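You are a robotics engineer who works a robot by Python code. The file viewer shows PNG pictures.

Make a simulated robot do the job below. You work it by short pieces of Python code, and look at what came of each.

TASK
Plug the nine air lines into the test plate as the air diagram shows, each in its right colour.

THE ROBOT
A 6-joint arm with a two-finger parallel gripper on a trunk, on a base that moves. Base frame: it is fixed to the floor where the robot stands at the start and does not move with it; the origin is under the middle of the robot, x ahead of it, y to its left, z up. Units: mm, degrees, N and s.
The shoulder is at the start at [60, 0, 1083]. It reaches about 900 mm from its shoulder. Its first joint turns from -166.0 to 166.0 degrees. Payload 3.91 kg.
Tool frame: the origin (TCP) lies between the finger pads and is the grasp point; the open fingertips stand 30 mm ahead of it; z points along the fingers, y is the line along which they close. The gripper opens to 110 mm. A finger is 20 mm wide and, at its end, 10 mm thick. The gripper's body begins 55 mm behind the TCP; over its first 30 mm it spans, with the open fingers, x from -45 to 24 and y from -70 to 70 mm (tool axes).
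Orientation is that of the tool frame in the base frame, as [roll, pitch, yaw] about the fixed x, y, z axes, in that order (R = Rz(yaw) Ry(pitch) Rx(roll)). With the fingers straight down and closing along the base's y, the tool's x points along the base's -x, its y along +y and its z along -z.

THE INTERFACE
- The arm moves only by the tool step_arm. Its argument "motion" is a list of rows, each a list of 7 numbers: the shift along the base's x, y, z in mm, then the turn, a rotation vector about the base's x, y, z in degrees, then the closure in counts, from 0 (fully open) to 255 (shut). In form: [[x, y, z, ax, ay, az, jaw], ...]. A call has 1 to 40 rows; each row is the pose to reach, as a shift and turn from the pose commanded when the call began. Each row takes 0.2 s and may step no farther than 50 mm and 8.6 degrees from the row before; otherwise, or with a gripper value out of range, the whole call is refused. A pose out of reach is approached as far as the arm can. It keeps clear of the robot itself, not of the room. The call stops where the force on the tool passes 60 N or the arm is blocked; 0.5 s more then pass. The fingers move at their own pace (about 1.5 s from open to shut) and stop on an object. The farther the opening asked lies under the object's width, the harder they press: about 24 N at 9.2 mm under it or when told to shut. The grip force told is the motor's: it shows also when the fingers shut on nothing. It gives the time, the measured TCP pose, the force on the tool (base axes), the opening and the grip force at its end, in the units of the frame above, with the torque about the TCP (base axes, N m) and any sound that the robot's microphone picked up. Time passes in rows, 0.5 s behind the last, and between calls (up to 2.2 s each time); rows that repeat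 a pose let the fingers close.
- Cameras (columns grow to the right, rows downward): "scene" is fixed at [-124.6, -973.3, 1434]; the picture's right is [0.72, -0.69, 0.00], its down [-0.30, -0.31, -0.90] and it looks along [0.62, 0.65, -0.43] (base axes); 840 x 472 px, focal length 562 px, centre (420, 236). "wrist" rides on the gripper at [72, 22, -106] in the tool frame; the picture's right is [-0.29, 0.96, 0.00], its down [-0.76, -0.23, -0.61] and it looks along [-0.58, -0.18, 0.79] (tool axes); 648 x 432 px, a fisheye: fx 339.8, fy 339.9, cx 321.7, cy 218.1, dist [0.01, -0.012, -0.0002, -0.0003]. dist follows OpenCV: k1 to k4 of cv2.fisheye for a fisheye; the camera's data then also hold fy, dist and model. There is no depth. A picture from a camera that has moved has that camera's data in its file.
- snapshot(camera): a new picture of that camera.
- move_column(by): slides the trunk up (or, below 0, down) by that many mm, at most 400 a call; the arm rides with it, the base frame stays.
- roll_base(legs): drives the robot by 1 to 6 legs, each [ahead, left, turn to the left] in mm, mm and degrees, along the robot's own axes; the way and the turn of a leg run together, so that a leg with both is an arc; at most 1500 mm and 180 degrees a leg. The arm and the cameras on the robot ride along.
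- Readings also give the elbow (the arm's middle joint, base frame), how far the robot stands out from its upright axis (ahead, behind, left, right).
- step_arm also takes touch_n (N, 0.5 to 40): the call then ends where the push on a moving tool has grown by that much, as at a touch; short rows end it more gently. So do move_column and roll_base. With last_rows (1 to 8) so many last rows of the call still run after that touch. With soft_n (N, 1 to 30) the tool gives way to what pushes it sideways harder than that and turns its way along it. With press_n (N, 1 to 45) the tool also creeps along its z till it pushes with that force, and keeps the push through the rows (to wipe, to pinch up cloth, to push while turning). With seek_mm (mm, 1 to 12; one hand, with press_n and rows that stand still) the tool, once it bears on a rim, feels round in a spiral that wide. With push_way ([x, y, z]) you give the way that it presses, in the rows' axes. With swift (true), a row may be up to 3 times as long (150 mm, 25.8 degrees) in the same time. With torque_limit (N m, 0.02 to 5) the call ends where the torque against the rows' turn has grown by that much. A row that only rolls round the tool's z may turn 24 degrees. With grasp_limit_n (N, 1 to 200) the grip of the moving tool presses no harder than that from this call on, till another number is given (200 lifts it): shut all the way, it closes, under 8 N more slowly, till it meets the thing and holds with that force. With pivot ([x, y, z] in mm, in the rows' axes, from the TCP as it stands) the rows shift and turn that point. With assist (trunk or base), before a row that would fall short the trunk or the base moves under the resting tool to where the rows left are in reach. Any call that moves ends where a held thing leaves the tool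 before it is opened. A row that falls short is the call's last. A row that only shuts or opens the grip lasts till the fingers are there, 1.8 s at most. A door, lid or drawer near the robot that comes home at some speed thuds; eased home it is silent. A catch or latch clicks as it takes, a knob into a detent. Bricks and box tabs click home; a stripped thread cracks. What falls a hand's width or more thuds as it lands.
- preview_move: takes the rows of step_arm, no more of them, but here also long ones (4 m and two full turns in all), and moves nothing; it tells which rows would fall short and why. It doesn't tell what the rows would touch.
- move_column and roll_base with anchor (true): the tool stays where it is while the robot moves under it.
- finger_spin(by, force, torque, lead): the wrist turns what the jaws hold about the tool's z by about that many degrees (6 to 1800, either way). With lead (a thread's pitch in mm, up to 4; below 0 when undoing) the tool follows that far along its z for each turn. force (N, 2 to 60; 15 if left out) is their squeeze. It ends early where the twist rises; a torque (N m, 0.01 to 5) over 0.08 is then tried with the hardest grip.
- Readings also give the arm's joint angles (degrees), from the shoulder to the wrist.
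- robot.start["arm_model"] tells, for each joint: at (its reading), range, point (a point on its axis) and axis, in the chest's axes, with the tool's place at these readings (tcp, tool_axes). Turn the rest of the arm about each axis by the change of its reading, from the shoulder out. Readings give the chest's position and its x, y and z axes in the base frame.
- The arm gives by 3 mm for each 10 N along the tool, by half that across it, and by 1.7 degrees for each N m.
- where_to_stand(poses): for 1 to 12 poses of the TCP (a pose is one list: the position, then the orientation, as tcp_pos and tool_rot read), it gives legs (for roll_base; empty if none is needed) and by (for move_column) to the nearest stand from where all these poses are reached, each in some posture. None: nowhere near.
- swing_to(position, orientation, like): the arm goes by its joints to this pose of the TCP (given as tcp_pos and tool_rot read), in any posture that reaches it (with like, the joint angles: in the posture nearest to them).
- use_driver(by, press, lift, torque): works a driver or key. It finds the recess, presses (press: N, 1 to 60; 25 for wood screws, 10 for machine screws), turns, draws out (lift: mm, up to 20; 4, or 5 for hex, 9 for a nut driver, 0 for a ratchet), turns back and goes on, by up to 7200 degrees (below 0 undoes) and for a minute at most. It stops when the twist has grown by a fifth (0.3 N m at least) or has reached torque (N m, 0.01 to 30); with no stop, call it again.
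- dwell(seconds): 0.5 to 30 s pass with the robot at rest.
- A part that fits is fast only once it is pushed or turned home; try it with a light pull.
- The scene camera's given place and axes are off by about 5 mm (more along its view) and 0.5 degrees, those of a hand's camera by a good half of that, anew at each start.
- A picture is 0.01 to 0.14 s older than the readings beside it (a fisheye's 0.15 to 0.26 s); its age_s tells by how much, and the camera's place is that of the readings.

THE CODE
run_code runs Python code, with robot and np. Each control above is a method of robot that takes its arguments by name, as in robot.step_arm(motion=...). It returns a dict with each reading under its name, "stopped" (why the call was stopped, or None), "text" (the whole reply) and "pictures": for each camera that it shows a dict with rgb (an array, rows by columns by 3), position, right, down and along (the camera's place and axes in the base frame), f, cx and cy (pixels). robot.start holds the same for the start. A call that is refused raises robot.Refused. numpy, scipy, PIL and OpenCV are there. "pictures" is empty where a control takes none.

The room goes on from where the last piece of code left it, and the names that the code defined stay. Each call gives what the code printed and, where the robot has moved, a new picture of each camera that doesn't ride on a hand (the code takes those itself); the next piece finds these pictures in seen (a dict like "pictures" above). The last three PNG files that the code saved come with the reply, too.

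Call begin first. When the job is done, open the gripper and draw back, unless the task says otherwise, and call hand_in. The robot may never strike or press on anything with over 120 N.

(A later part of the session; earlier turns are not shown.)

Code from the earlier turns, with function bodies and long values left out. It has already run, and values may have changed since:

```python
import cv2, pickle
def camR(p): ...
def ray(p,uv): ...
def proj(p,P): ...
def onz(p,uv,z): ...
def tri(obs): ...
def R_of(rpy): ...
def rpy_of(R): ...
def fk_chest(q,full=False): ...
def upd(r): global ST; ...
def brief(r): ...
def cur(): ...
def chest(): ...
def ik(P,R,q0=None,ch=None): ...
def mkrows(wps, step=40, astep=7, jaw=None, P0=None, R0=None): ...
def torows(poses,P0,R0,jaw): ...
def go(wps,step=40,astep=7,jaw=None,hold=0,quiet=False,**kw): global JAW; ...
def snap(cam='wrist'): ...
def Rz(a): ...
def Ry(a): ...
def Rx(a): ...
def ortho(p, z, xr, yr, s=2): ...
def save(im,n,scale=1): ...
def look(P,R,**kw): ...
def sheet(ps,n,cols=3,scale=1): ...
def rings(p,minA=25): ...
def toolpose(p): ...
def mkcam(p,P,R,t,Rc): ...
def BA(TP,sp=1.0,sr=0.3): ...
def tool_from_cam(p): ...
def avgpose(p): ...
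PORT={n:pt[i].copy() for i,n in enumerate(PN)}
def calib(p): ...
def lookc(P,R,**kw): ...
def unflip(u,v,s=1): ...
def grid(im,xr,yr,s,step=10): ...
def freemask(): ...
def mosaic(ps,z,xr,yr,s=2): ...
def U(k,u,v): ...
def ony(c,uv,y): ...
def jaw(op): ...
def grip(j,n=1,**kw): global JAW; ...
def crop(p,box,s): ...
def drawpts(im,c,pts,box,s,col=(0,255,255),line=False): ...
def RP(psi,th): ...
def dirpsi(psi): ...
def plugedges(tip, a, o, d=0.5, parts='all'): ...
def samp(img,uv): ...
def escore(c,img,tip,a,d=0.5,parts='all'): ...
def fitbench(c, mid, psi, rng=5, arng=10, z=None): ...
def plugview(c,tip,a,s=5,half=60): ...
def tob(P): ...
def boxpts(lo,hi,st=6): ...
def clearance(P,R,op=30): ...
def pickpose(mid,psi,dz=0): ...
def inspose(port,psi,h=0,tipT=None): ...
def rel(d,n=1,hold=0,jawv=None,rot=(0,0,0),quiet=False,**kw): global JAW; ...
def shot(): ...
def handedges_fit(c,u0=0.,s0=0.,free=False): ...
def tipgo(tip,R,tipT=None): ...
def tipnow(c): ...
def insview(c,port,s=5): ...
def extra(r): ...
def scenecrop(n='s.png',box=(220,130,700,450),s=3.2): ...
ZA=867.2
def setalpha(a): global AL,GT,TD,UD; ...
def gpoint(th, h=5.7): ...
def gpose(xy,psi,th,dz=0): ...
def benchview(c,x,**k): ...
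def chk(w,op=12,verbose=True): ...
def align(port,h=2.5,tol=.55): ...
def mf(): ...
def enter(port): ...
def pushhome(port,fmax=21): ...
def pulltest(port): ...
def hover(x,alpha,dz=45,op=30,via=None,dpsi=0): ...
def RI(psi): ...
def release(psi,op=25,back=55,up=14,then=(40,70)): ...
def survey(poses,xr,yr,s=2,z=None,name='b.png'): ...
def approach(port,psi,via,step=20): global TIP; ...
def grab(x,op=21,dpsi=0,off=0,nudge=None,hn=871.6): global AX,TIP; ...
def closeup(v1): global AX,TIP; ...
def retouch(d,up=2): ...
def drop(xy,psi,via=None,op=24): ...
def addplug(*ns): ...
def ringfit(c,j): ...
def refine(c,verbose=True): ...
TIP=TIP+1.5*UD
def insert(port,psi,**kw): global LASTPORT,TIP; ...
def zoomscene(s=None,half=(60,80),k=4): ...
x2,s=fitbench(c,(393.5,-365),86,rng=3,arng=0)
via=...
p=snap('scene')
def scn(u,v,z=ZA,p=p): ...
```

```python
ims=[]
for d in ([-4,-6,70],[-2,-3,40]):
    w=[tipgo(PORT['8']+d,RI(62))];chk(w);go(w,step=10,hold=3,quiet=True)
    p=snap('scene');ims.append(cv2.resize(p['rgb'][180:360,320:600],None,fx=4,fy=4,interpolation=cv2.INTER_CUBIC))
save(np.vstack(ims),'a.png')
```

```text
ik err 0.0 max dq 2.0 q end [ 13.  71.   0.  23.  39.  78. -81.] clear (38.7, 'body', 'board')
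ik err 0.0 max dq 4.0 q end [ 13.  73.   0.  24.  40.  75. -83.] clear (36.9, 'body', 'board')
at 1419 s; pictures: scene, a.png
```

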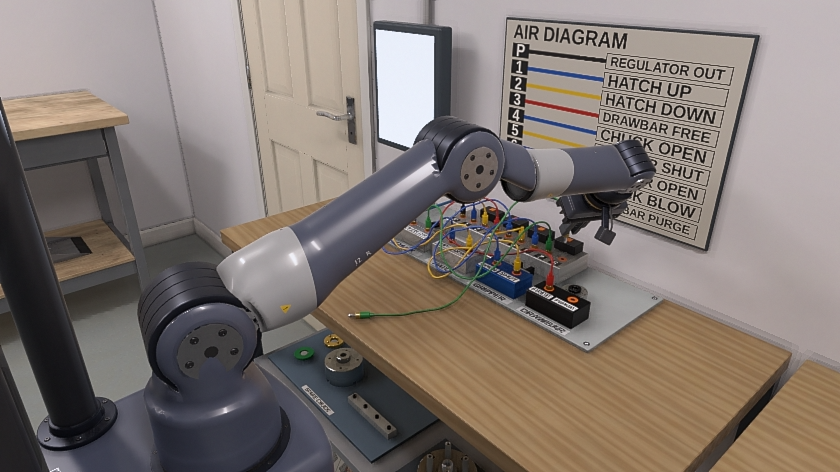

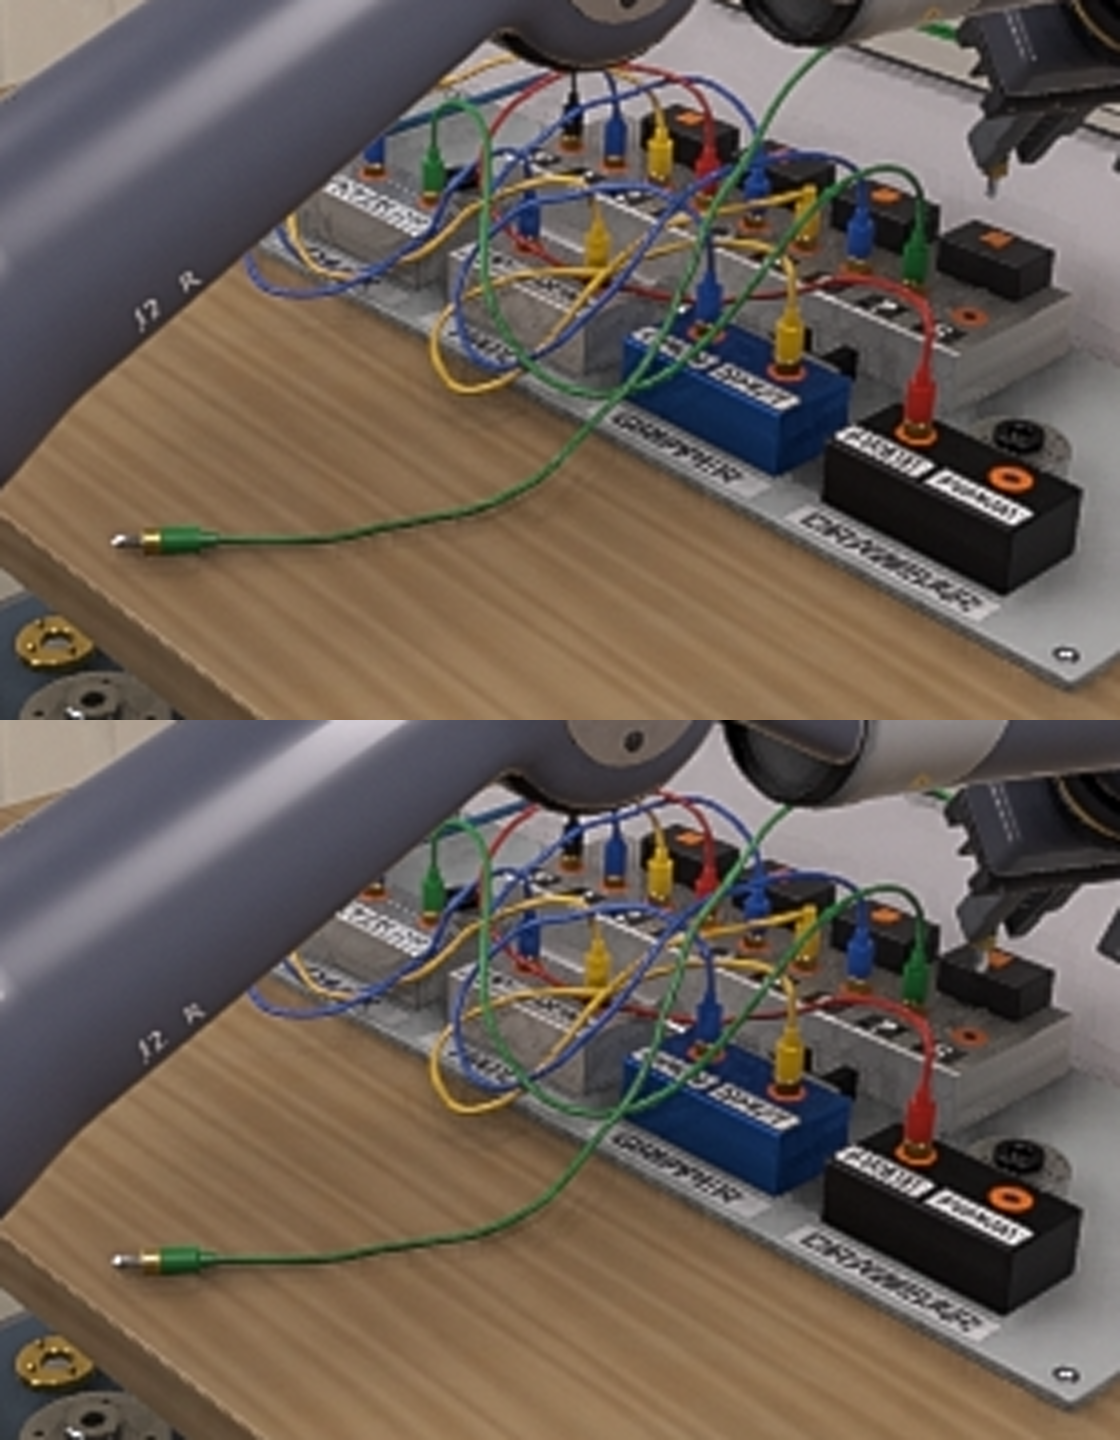

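```python
c=approach('8',62,[],step=10)
save(np.hstack([cv2.resize(c['rgb'],(900,600)),cv2.resize(insview(c,'8',3),(600,600))]),'a.png')
```

```text
ik err 0.0 max dq 3.0 q end [ 13.  75.   0.  25.  40.  73. -84.] clear (34.4, 'body', 'tubeD_FREE')
rings ['8'] dpose [-0.18 -0.45 -1.35 -0.01  0.   -0.  ] res 0.05
over 8 [ 0.28  0.41 13.81] hand [ 0.98  0.51  0.    0.   -0.21] 6.377551558437758 F [ 0.08 -0.08 -0.59]
at 1421 s; pictures: scene, a.png
```

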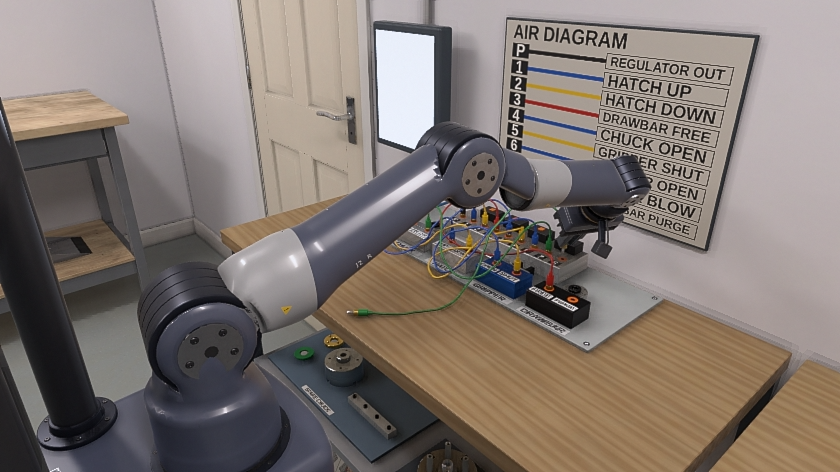

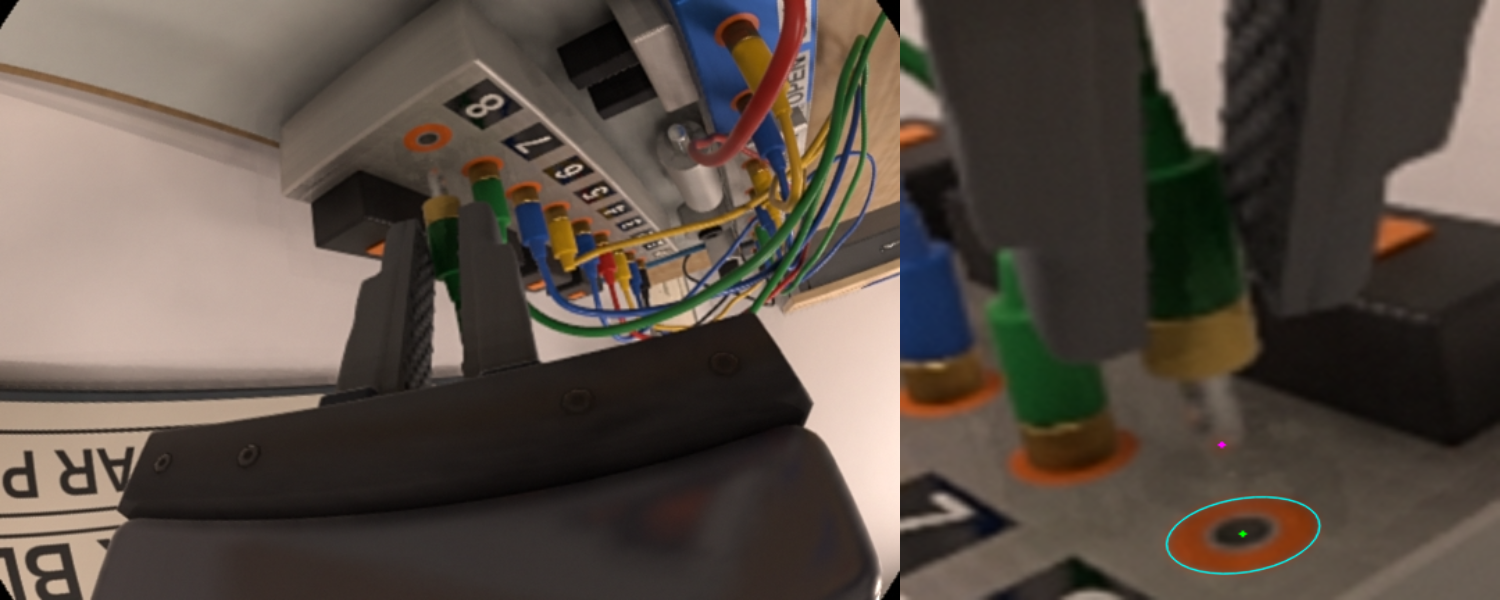

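```python
TIP[1]=0.75
insert('8',62,op=22,back=26,up=30,then=(25,85))
scenecrop(box=(300,110,700,420),s=3);
```

```text
aligned [ 0.2  -0.08  2.3 ] F [-0.6, 1.2, -0.3]
t 1428.8 tcp [777.8, -461.1, 948.0] [-179.7, 40.4, -118.0] F [1.8, 0.5, 0.0] T [0.03, -0.09, -0.06] open 11.7 gf 24.5 q [13.1, 75.7, 0.0, 25.6, 41.2, 71.4, -86.0] STOP stopped in row 11: the force on the tool changed by as much as was asked; the commanded pose now lies on the row's line, as far along as the tool got
entered [ 0.58  0.35 -4.27] [ 1.81 -0.12  0.4 ]
   [ -0.02  -0.81 -11.05] [-1.43 -1.18 10.16] ['heard: snap']
pushed [  0.28  -0.76 -11.84] [-1.33 -1.85 14.53] snap
pull [ -0.9    0.18 -10.97] [ 3.12 -3.01 -6.5 ]
t 1443.7 tcp [776.8, -460.7, 941.5] [-179.5, 40.6, -117.8] F [0.3, 0.0, 0.9] T [-0.01, 0.04, 0.01] open 21.7 gf 0.0 q [13.1, 76.1, 0.0, 26.1, 41.7, 70.5, -86.7]
at 1450 s; pictures: scene, a.png, s.png
```

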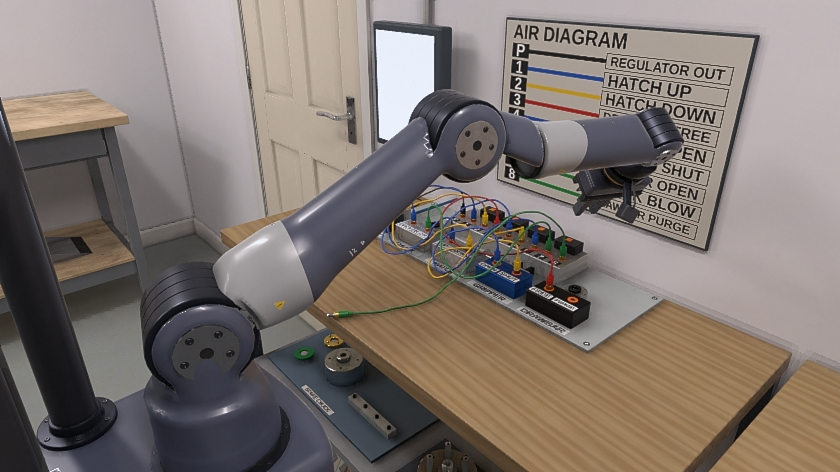

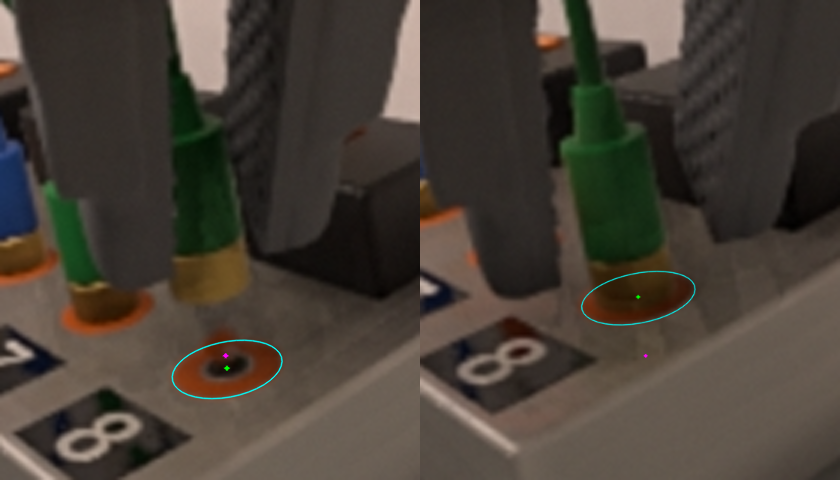

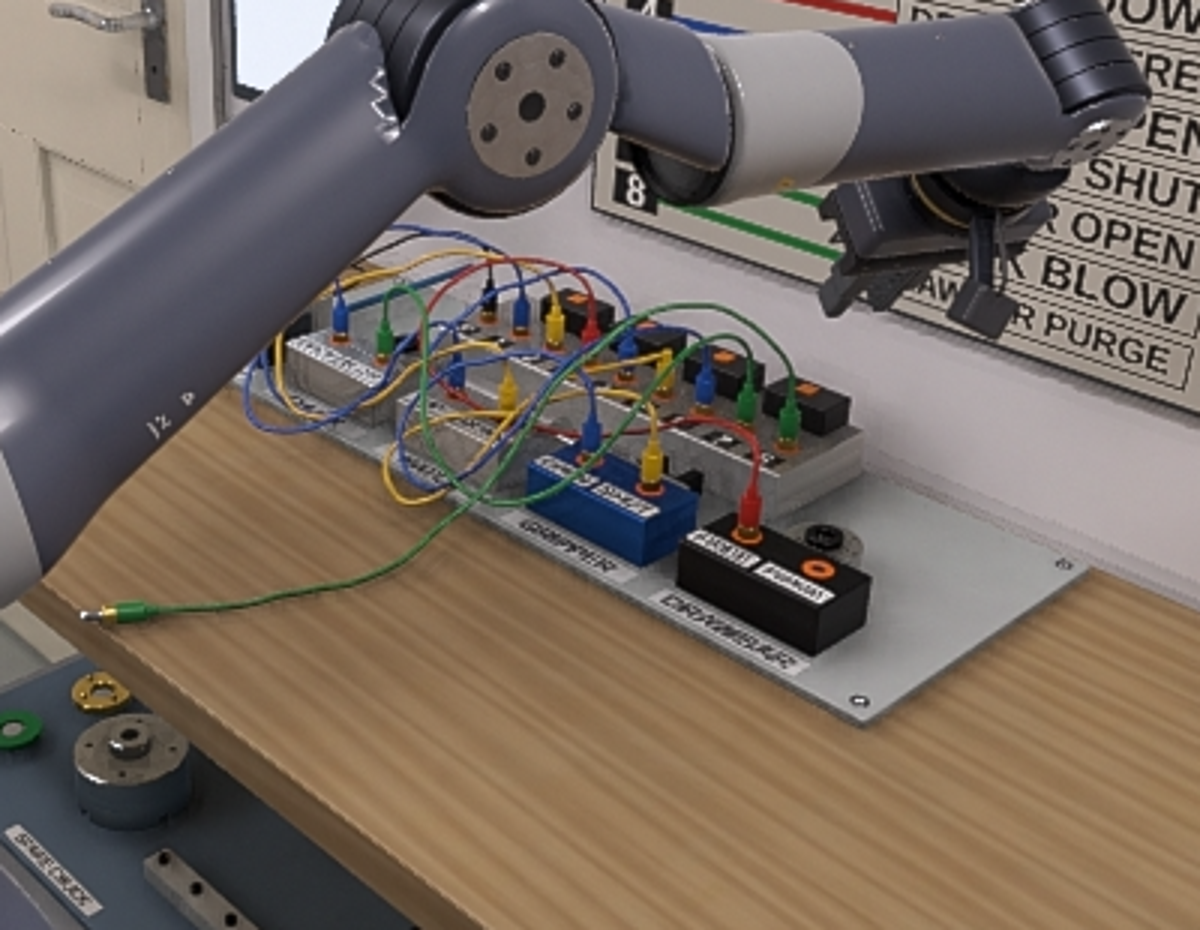

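```python
p=snap('scene');t_=scn(300+82/3,110+616/3,p=p);m_=scn(300+131/3,110+612/3,p=p);print(t_,m_)
d=t_-m_;ps=np.degrees(np.arctan2(-d[1],-d[0]));print(ps)
setalpha(45)
x=np.array([m_[0]+5,m_[1]-1,ps])
P,R=pickpose(x,ps,45)
w=[([620,-450,1120],RP(35,-10)),([450,-330,1060],RP(-20,20)),(P+[0,0,30],R),(P,R)]
if chk(w,30):
    go(w,step=45,astep=8,jaw=jaw(30),hold=3,quiet=True)
    c=refine(shot(),False);x2,s=fitbench(c,x,x[2],rng=9);print(x2,s)
    save(np.hstack([cv2.resize(c['rgb'],(900,600)),benchview(c,x2)]),'a.png')
```

```text
[ 347.22 -234.18  867.2 ] [ 371.34 -251.11  867.2 ]
-35.07756003934596
ik err 0.0 max dq 9.0 q end [-11.  48.   0.  90.  31.  79.  29.] clear (64.2, 'fing', 'bench')
[ 374.91 -249.18  -31.78] 5.856505271831528
at 1455 s; pictures: scene, a.png
```

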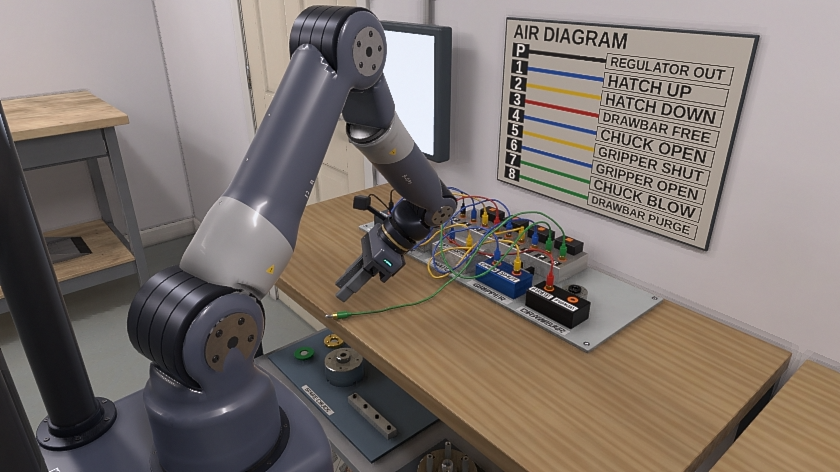

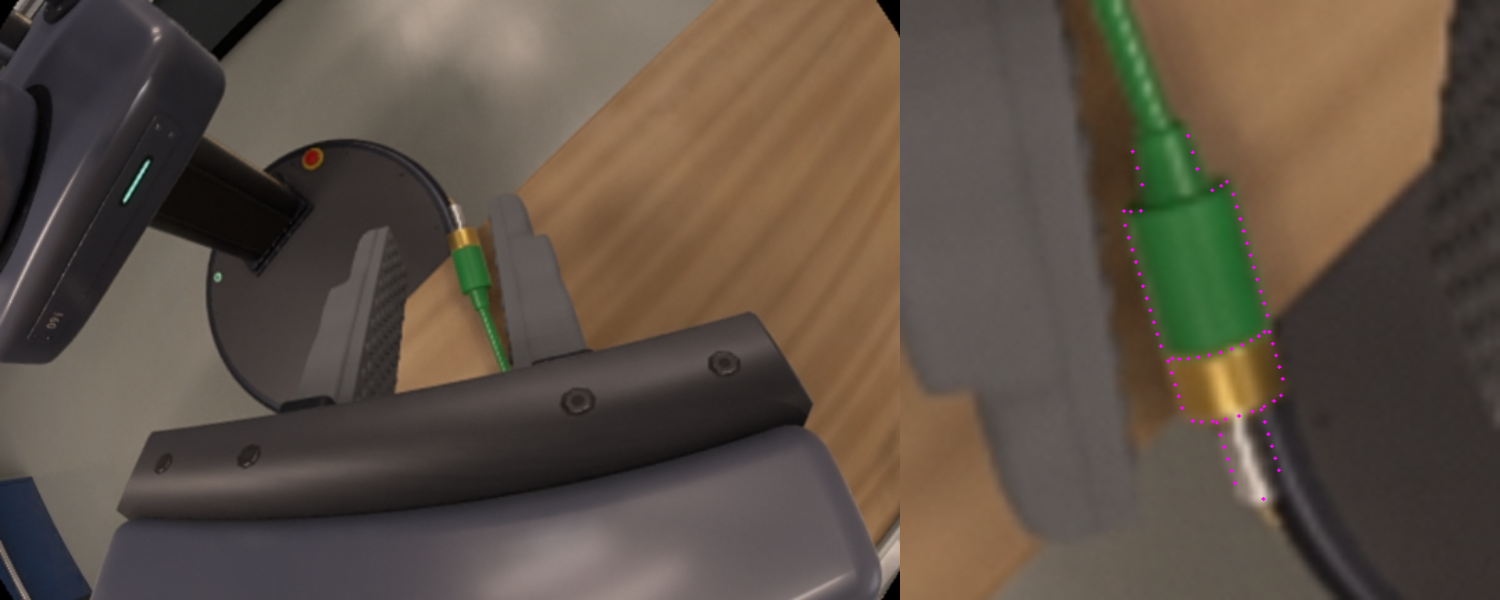

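```python
x2[2]=-34
c=grab(x2,op=23)
print(TIP)
```

```text
clear [(19.2, 'fing', 'bench'), (36.9, 'body', 'bench'), (55.9, 'upper', 'bench')]
touch at [ 374.69 -249.6   865.85] [ 0.04 -0.1   0.07] True
t 1462.7 tcp [387.4, -257.8, 889.6] [-179.7, -44.9, 145.9] F [-1.4, 0.2, -0.1] T [-0.04, 0.03, 0.0] open 11.7 gf 24.1 q [-11.3, 53.9, 0.0, 88.8, 31.1, 74.8, 26.6]  
in hand [-1.22  0.7   0.    0.    0.1 ] 6.877525177498741 open 11.7
[15.8   0.8  47.74]
at 1465 s; pictures: scene, a.png
```

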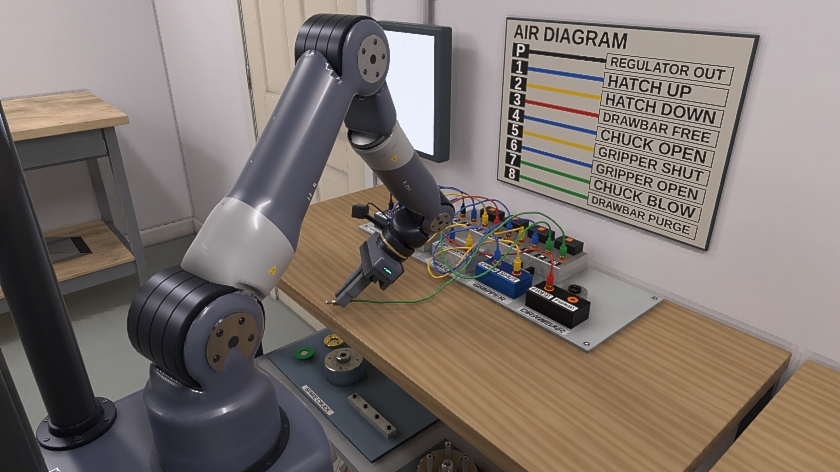

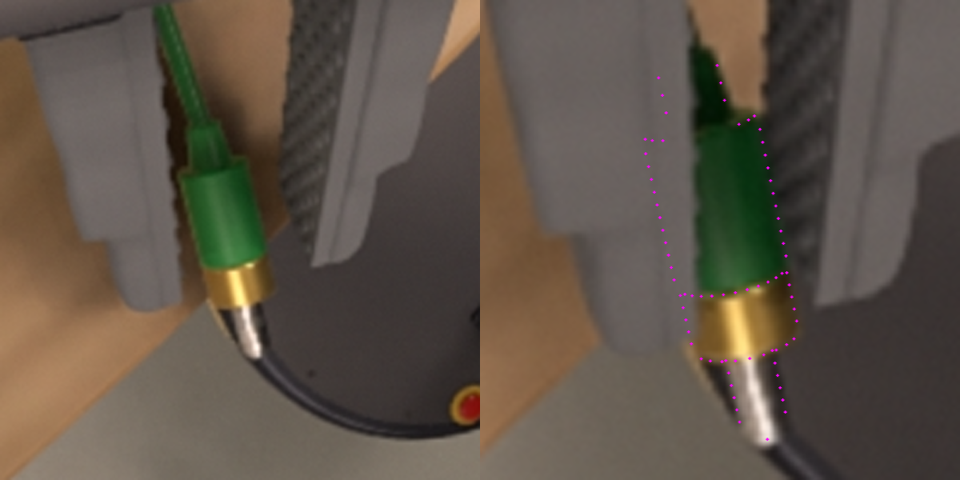

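```python
for psi in (25,35,45,55,65):
    P,R=tipgo(PORT['D_PURGE']-[0,0,13],RI(psi));q,e=ik(P,R)
    print(psi,clearance(P,R,23),q.round(0),round(e,1),'cam',(P+R@np.array([72,22,-106])).round(0))
via=[tipgo([370,-330,950],RP(-5,42)),tipgo([385,-490,970],RP(40,42)),tipgo([470,-630,990],RP(80,35)),tipgo([580,-630,1000],RP(75,0)),tipgo([650,-570,1000],RI(60))]
if chk(via):
    go(via,step=20,astep=5,hold=2)
save(shot()['rgb'],'a.png',1.3)
scenecrop(box=(300,110,700,420),s=3);
```

```text
25 [(21.1, 'fing', 'front'), (31.2, 'fing', 'plugD_FREE'), (35.3, 'fing', 'tubeD_FREE')] [  22.   52.    0.   82.   70.   33. -104.] 0.0 cam [ 524. -586.  960.]
35 [(21.1, 'fing', 'front'), (36.4, 'fing', 'plugD_FREE'), (40.6, 'fing', 'tubeD_FREE')] [  24.   54.    0.   76.   63.   43. -105.] 0.0 cam [ 534. -610.  960.]
45 [(21.1, 'fing', 'front'), (41.6, 'fing', 'plugD_FREE'), (45.8, 'fing', 'tubeD_FREE')] [  26.   57.    0.   69.   57.   52. -107.] 0.0 cam [ 547. -632.  960.]
55 [(21.1, 'fing', 'front'), (44.0, 'fing', 'mocks'), (46.7, 'fing', 'plugD_FREE')] [  26.   61.    0.   62.   52.   62. -109.] 0.0 cam [ 565. -652.  960.]
65 [(21.1, 'fing', 'front'), (41.9, 'fing', 'mocks'), (51.3, 'fing', 'plugD_FREE')] [  27.   65.    0.   53.   48.   71. -111.] 0.0 cam [ 585. -668.  960.]
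ik err 0.0 max dq 7.0 q end [  30.   53.    0.   56.   47.   77. -103.] clear (58.7, 'fing', 'bench')
t 1474.2 tcp [640.2, -590.4, 1045.7] [179.8, 44.8, -119.7] F [-0.4, -0.1, 0.2] T [-0.02, -0.03, 0.0] open 11.7 gf 23.3 q [29.7, 53.2, 0.0, 54.9, 46.3, 77.3, -102.8]
at 1475 s; pictures: scene, a.png, s.png
```

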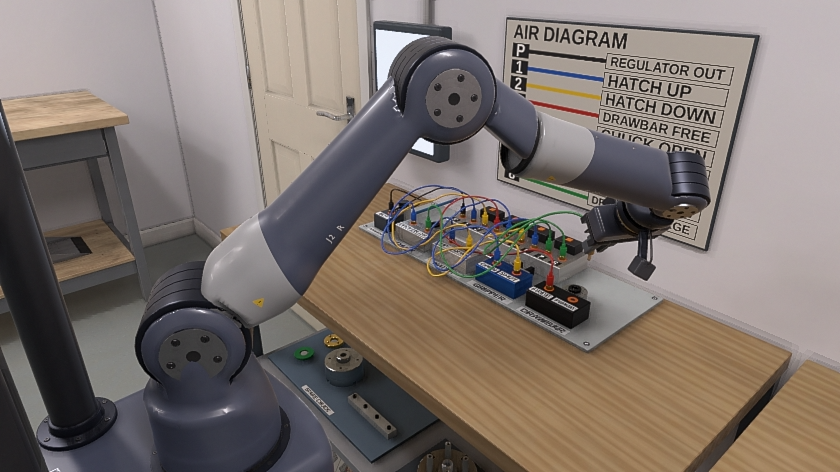

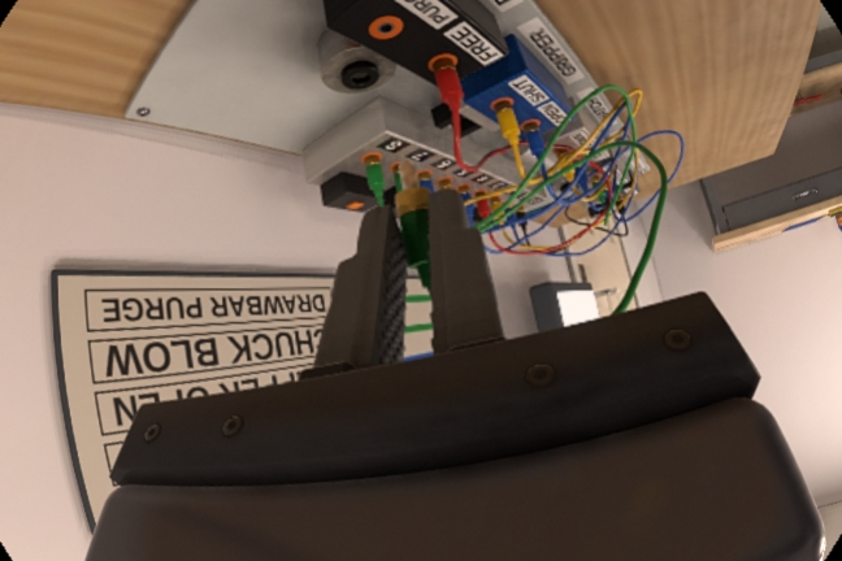

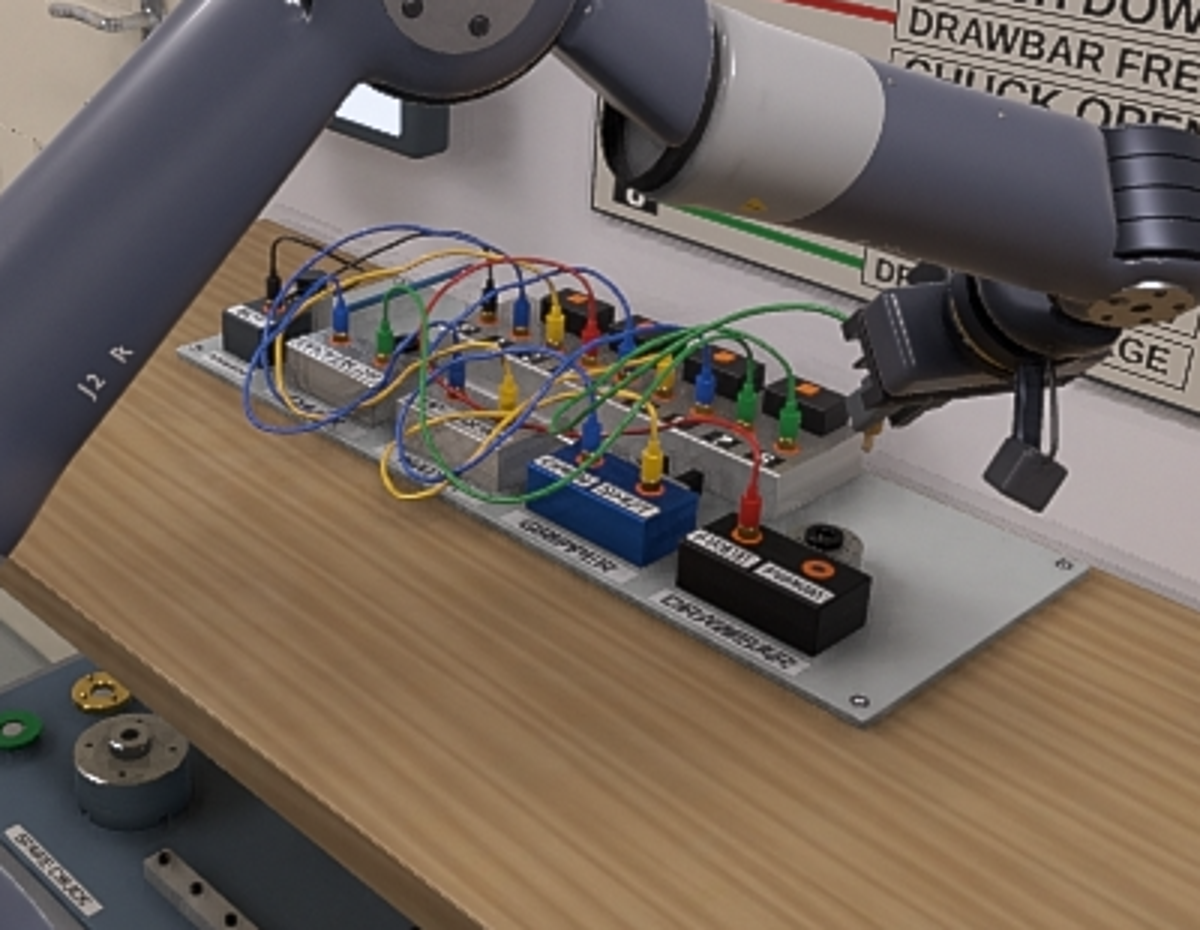

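```python
c=approach('D_PURGE',52,[tipgo(PORT['D_PURGE']+[-3,-5,50],RI(52))],step=12)
save(np.hstack([cv2.resize(c['rgb'],(900,600)),cv2.resize(insview(c,'D_PURGE',3),(600,600))]),'a.png')
```

```text
ik err 0.0 max dq 7.0 q end [  26.   57.    0.   65.   53.   60. -106.] clear (48.1, 'fing', 'front')
rings ['D_PURGE'] dpose [-0.48 -0.06 -1.07 -0.    0.01  0.  ] res 0.05
over D_PURGE [-1.02 -0.75 14.56] hand [-1.37  0.97  0.    0.    0.03] 6.81768307936546 F [-0.65 -0.15 -0.28]
at 1478 s; pictures: scene, a.png
```

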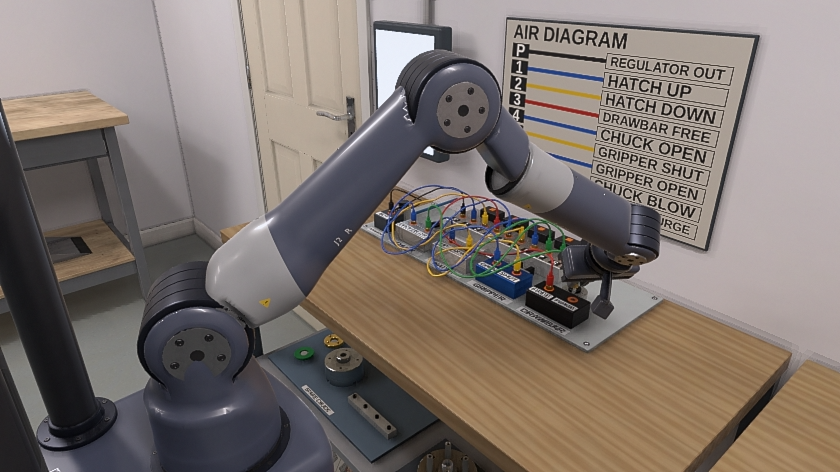

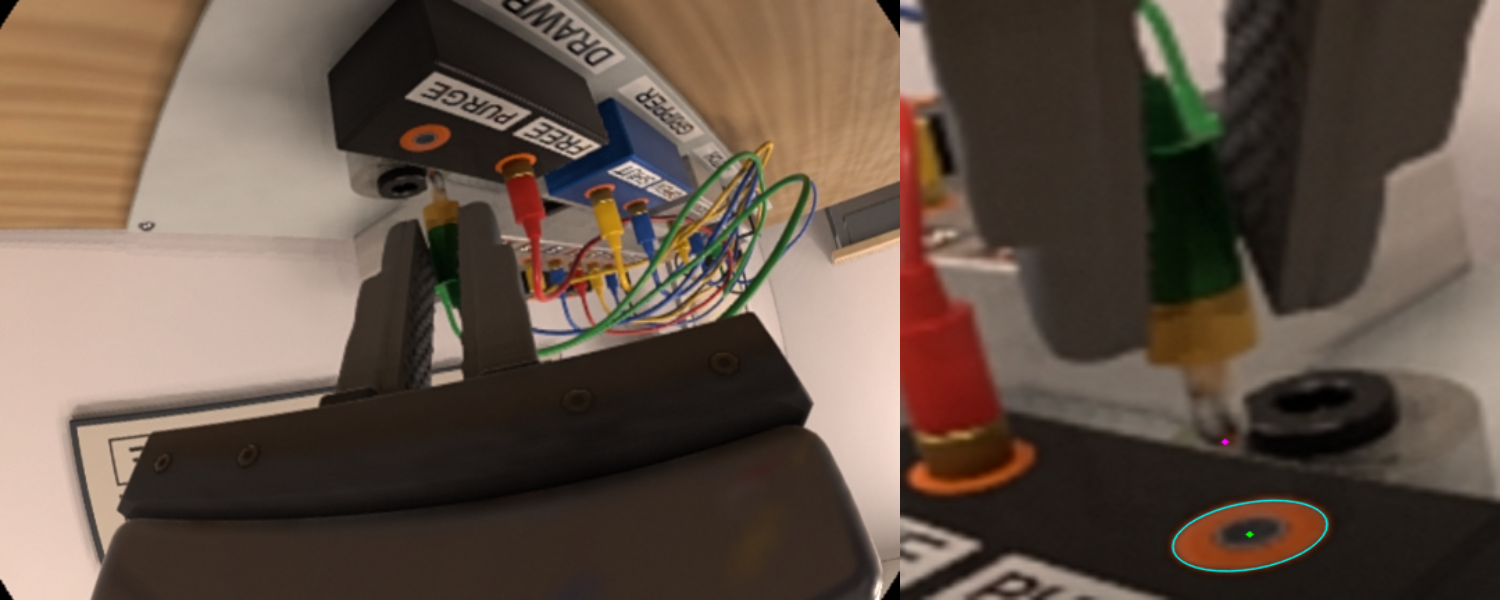

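```python
TIP[1]=0.9
insert('D_PURGE',52,op=24,back=45,up=22,then=(28,85))
scenecrop(box=(330,150,700,400),s=3.5);
```

```text
aligned [-0.34  0.1   2.94] F [-0.1, 0.6, -0.7]
t 1487.1 tcp [653.3, -560.4, 944.4] [-180.0, 44.5, -128.2] F [-0.2, -0.5, -0.9] T [-0.03, 0.04, -0.01] open 11.7 gf 23.8 q [26.0, 58.2, 0.0, 64.6, 52.9, 59.2, -107.1] STOP stopped in row 12: the force on the tool changed by as much as was asked; the commanded pose now lies on the row's line, as far along as the tool got
entered [-0.46 -0.51 -4.38] [-0.96 -1.36 -0.98]
   [ -0.93   0.26 -10.42] [-1.73  0.54  9.74] ['heard: snap']
pushed [ -0.46   0.07 -12.45] [-1.78 -0.47 13.77] snap
pull [ -0.25   0.38 -12.27] [-0.62 -2.16 -8.17]
t 1500.2 tcp [653.0, -559.2, 934.6] [180.0, 44.7, -128.1] F [1.1, 0.4, 0.3] T [0.02, 0.02, -0.03] open 24.5 gf 0.1 q [26.1, 59.3, 0.0, 64.6, 53.7, 58.7, -108.4]
at 1507 s; pictures: scene, a.png, s.png
```

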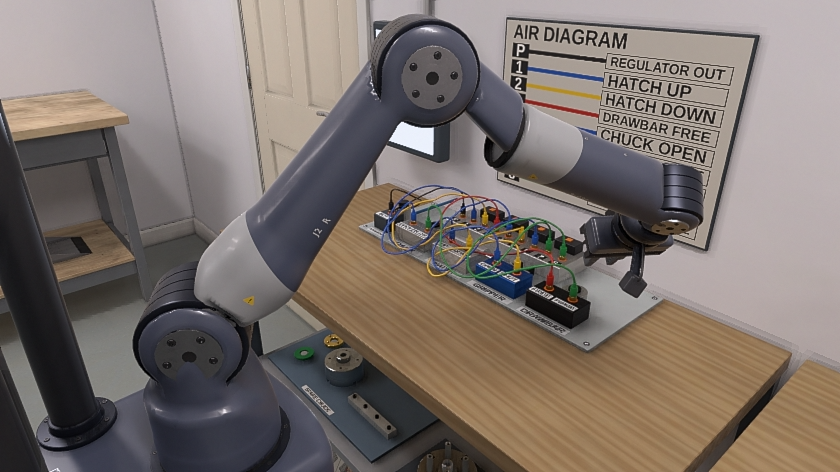

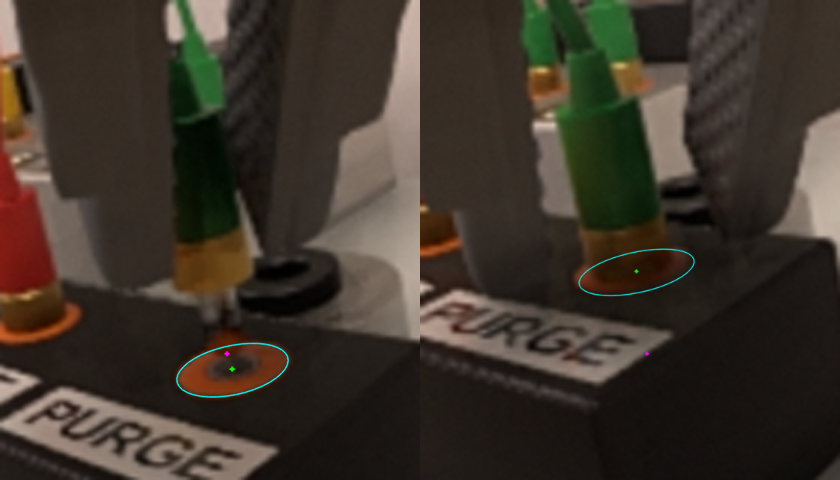

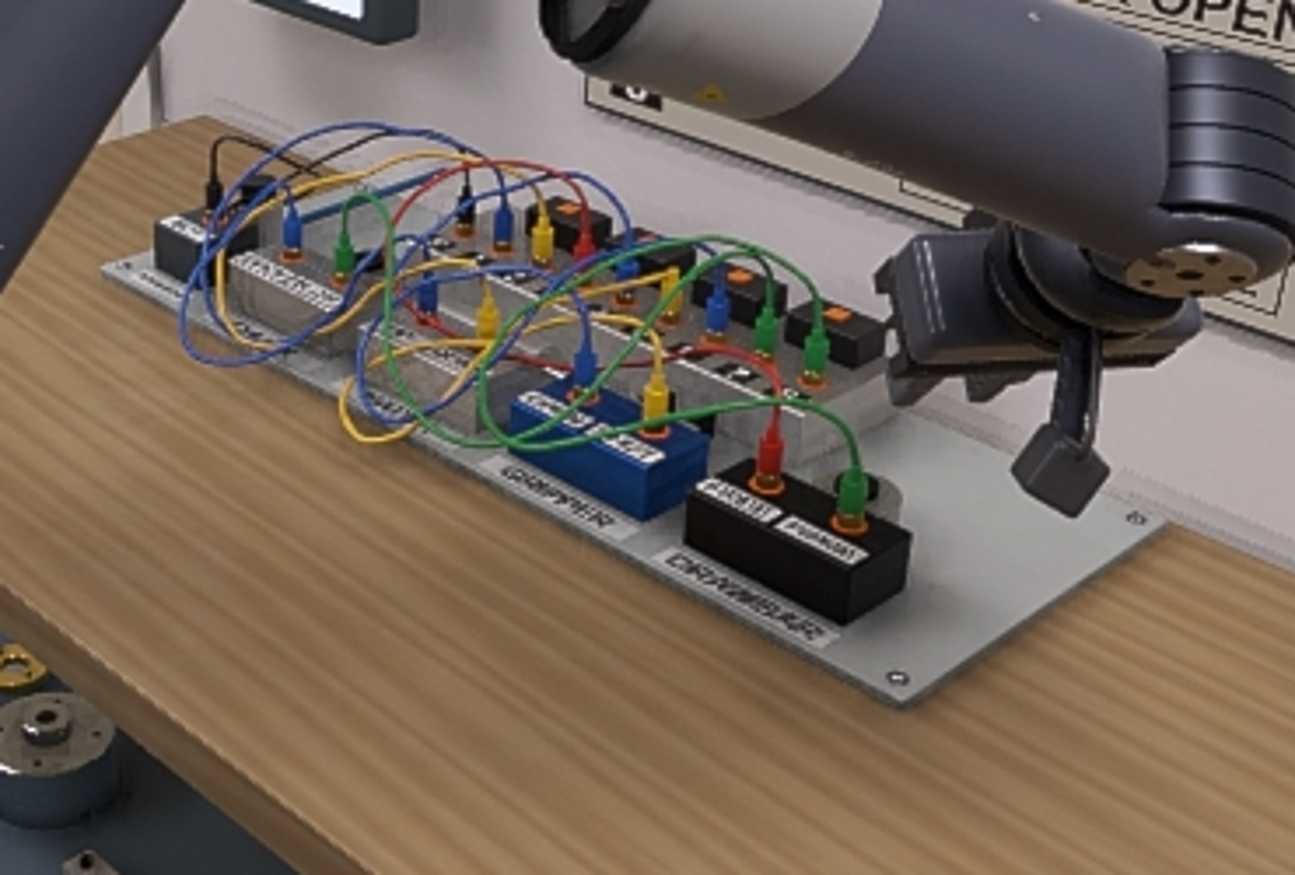

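```python
w=[([580,-600,1110],RP(45,-25))];chk(w);go(w,step=30,astep=6,hold=1,quiet=True,jaw=0)
pics=[]
for P,R in [([640,-470,1090],RP(25,-25)),([650,-320,1100],RP(-15,-25))]:
    w=[(np.array(P,float),R)]
    if chk(w,110):
        pics.append(lookc(P,R,jaw=0))
for c,n in zip(pics,['a.png','b.png']): save(c['rgb'][::-1,::-1],n,2.2)
```

```text
ik err 0.0 max dq 6.0 q end [ 27.  36.   0.  66.  25.  72. -78.] clear (143.4, 'fing', 'plugD_PURGE')
ik err 0.0 max dq 8.0 q end [  9.  36.   0.  69.  17.  54. -41.] clear (118.1, 'fing', 'tubeD_FREE')
ik err 0.0 max dq 12.0 q end [-14.  38.   0.  64. -15.  56.  35.] clear (116.4, 'fing', 'tubeD_FREE')
at 1513 s; pictures: scene, a.png, b.png
```

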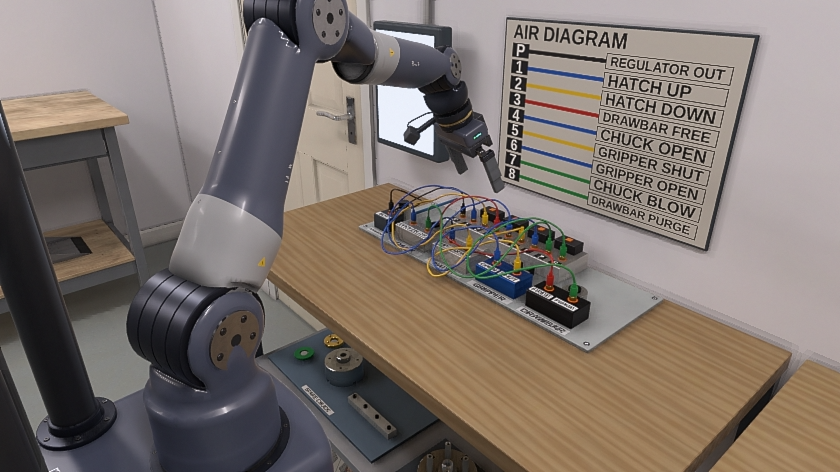

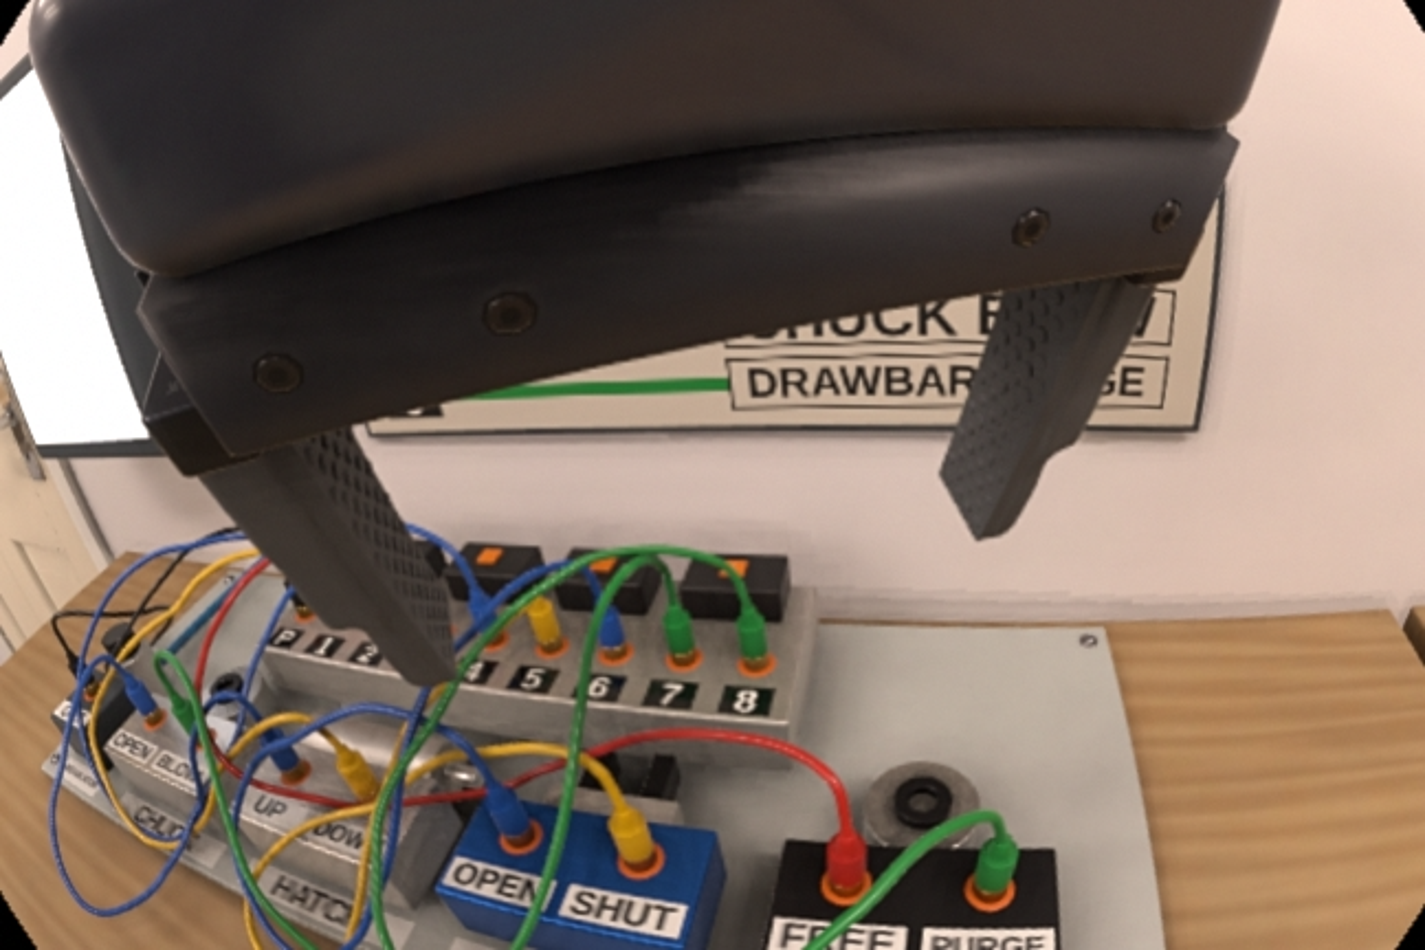

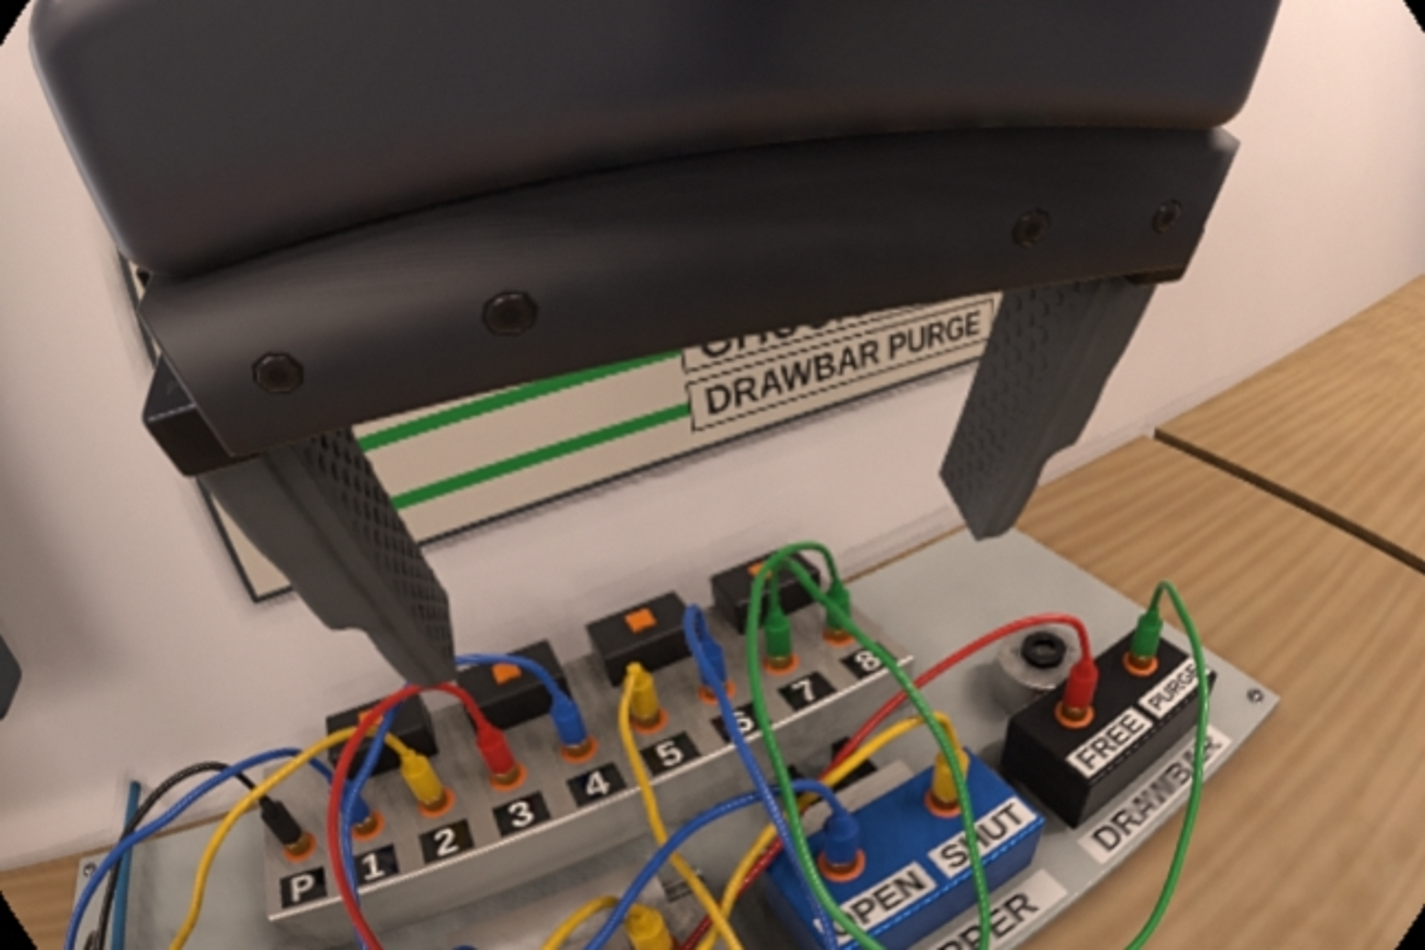

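```python
pics2=[]
for P,R in [([570,-130,1070],RP(-20,-15)),([560,-200,1110],RP(0,0)),([560,-400,1120],RP(10,0))]:
    w=[(np.array(P,float),R)]
    if chk(w,110):
        pics2.append(lookc(P,R,jaw=0))
for c,n in zip(pics2,['a.png','b.png','c.png']): save(c['rgb'][::-1,::-1][100:],n,2.2)
```

```text
ik err 0.0 max dq 4.0 q end [-34.  45.   0.  57. -13.  70.  58.] clear (124.2, 'fing', 'tubeH_UP')
ik err 0.0 max dq 7.0 q end [-24.  41.   0.  54.   0.  85.  25.] clear (144.9, 'fing', 'tubeC_OPEN')
ik err 0.0 max dq 5.0 q end [-3. 33.  0. 65.  0. 82. -7.] clear (172.9, 'fing', 'tubeD_FREE')
at 1521 s; pictures: scene, a.png, b.png, c.png
```

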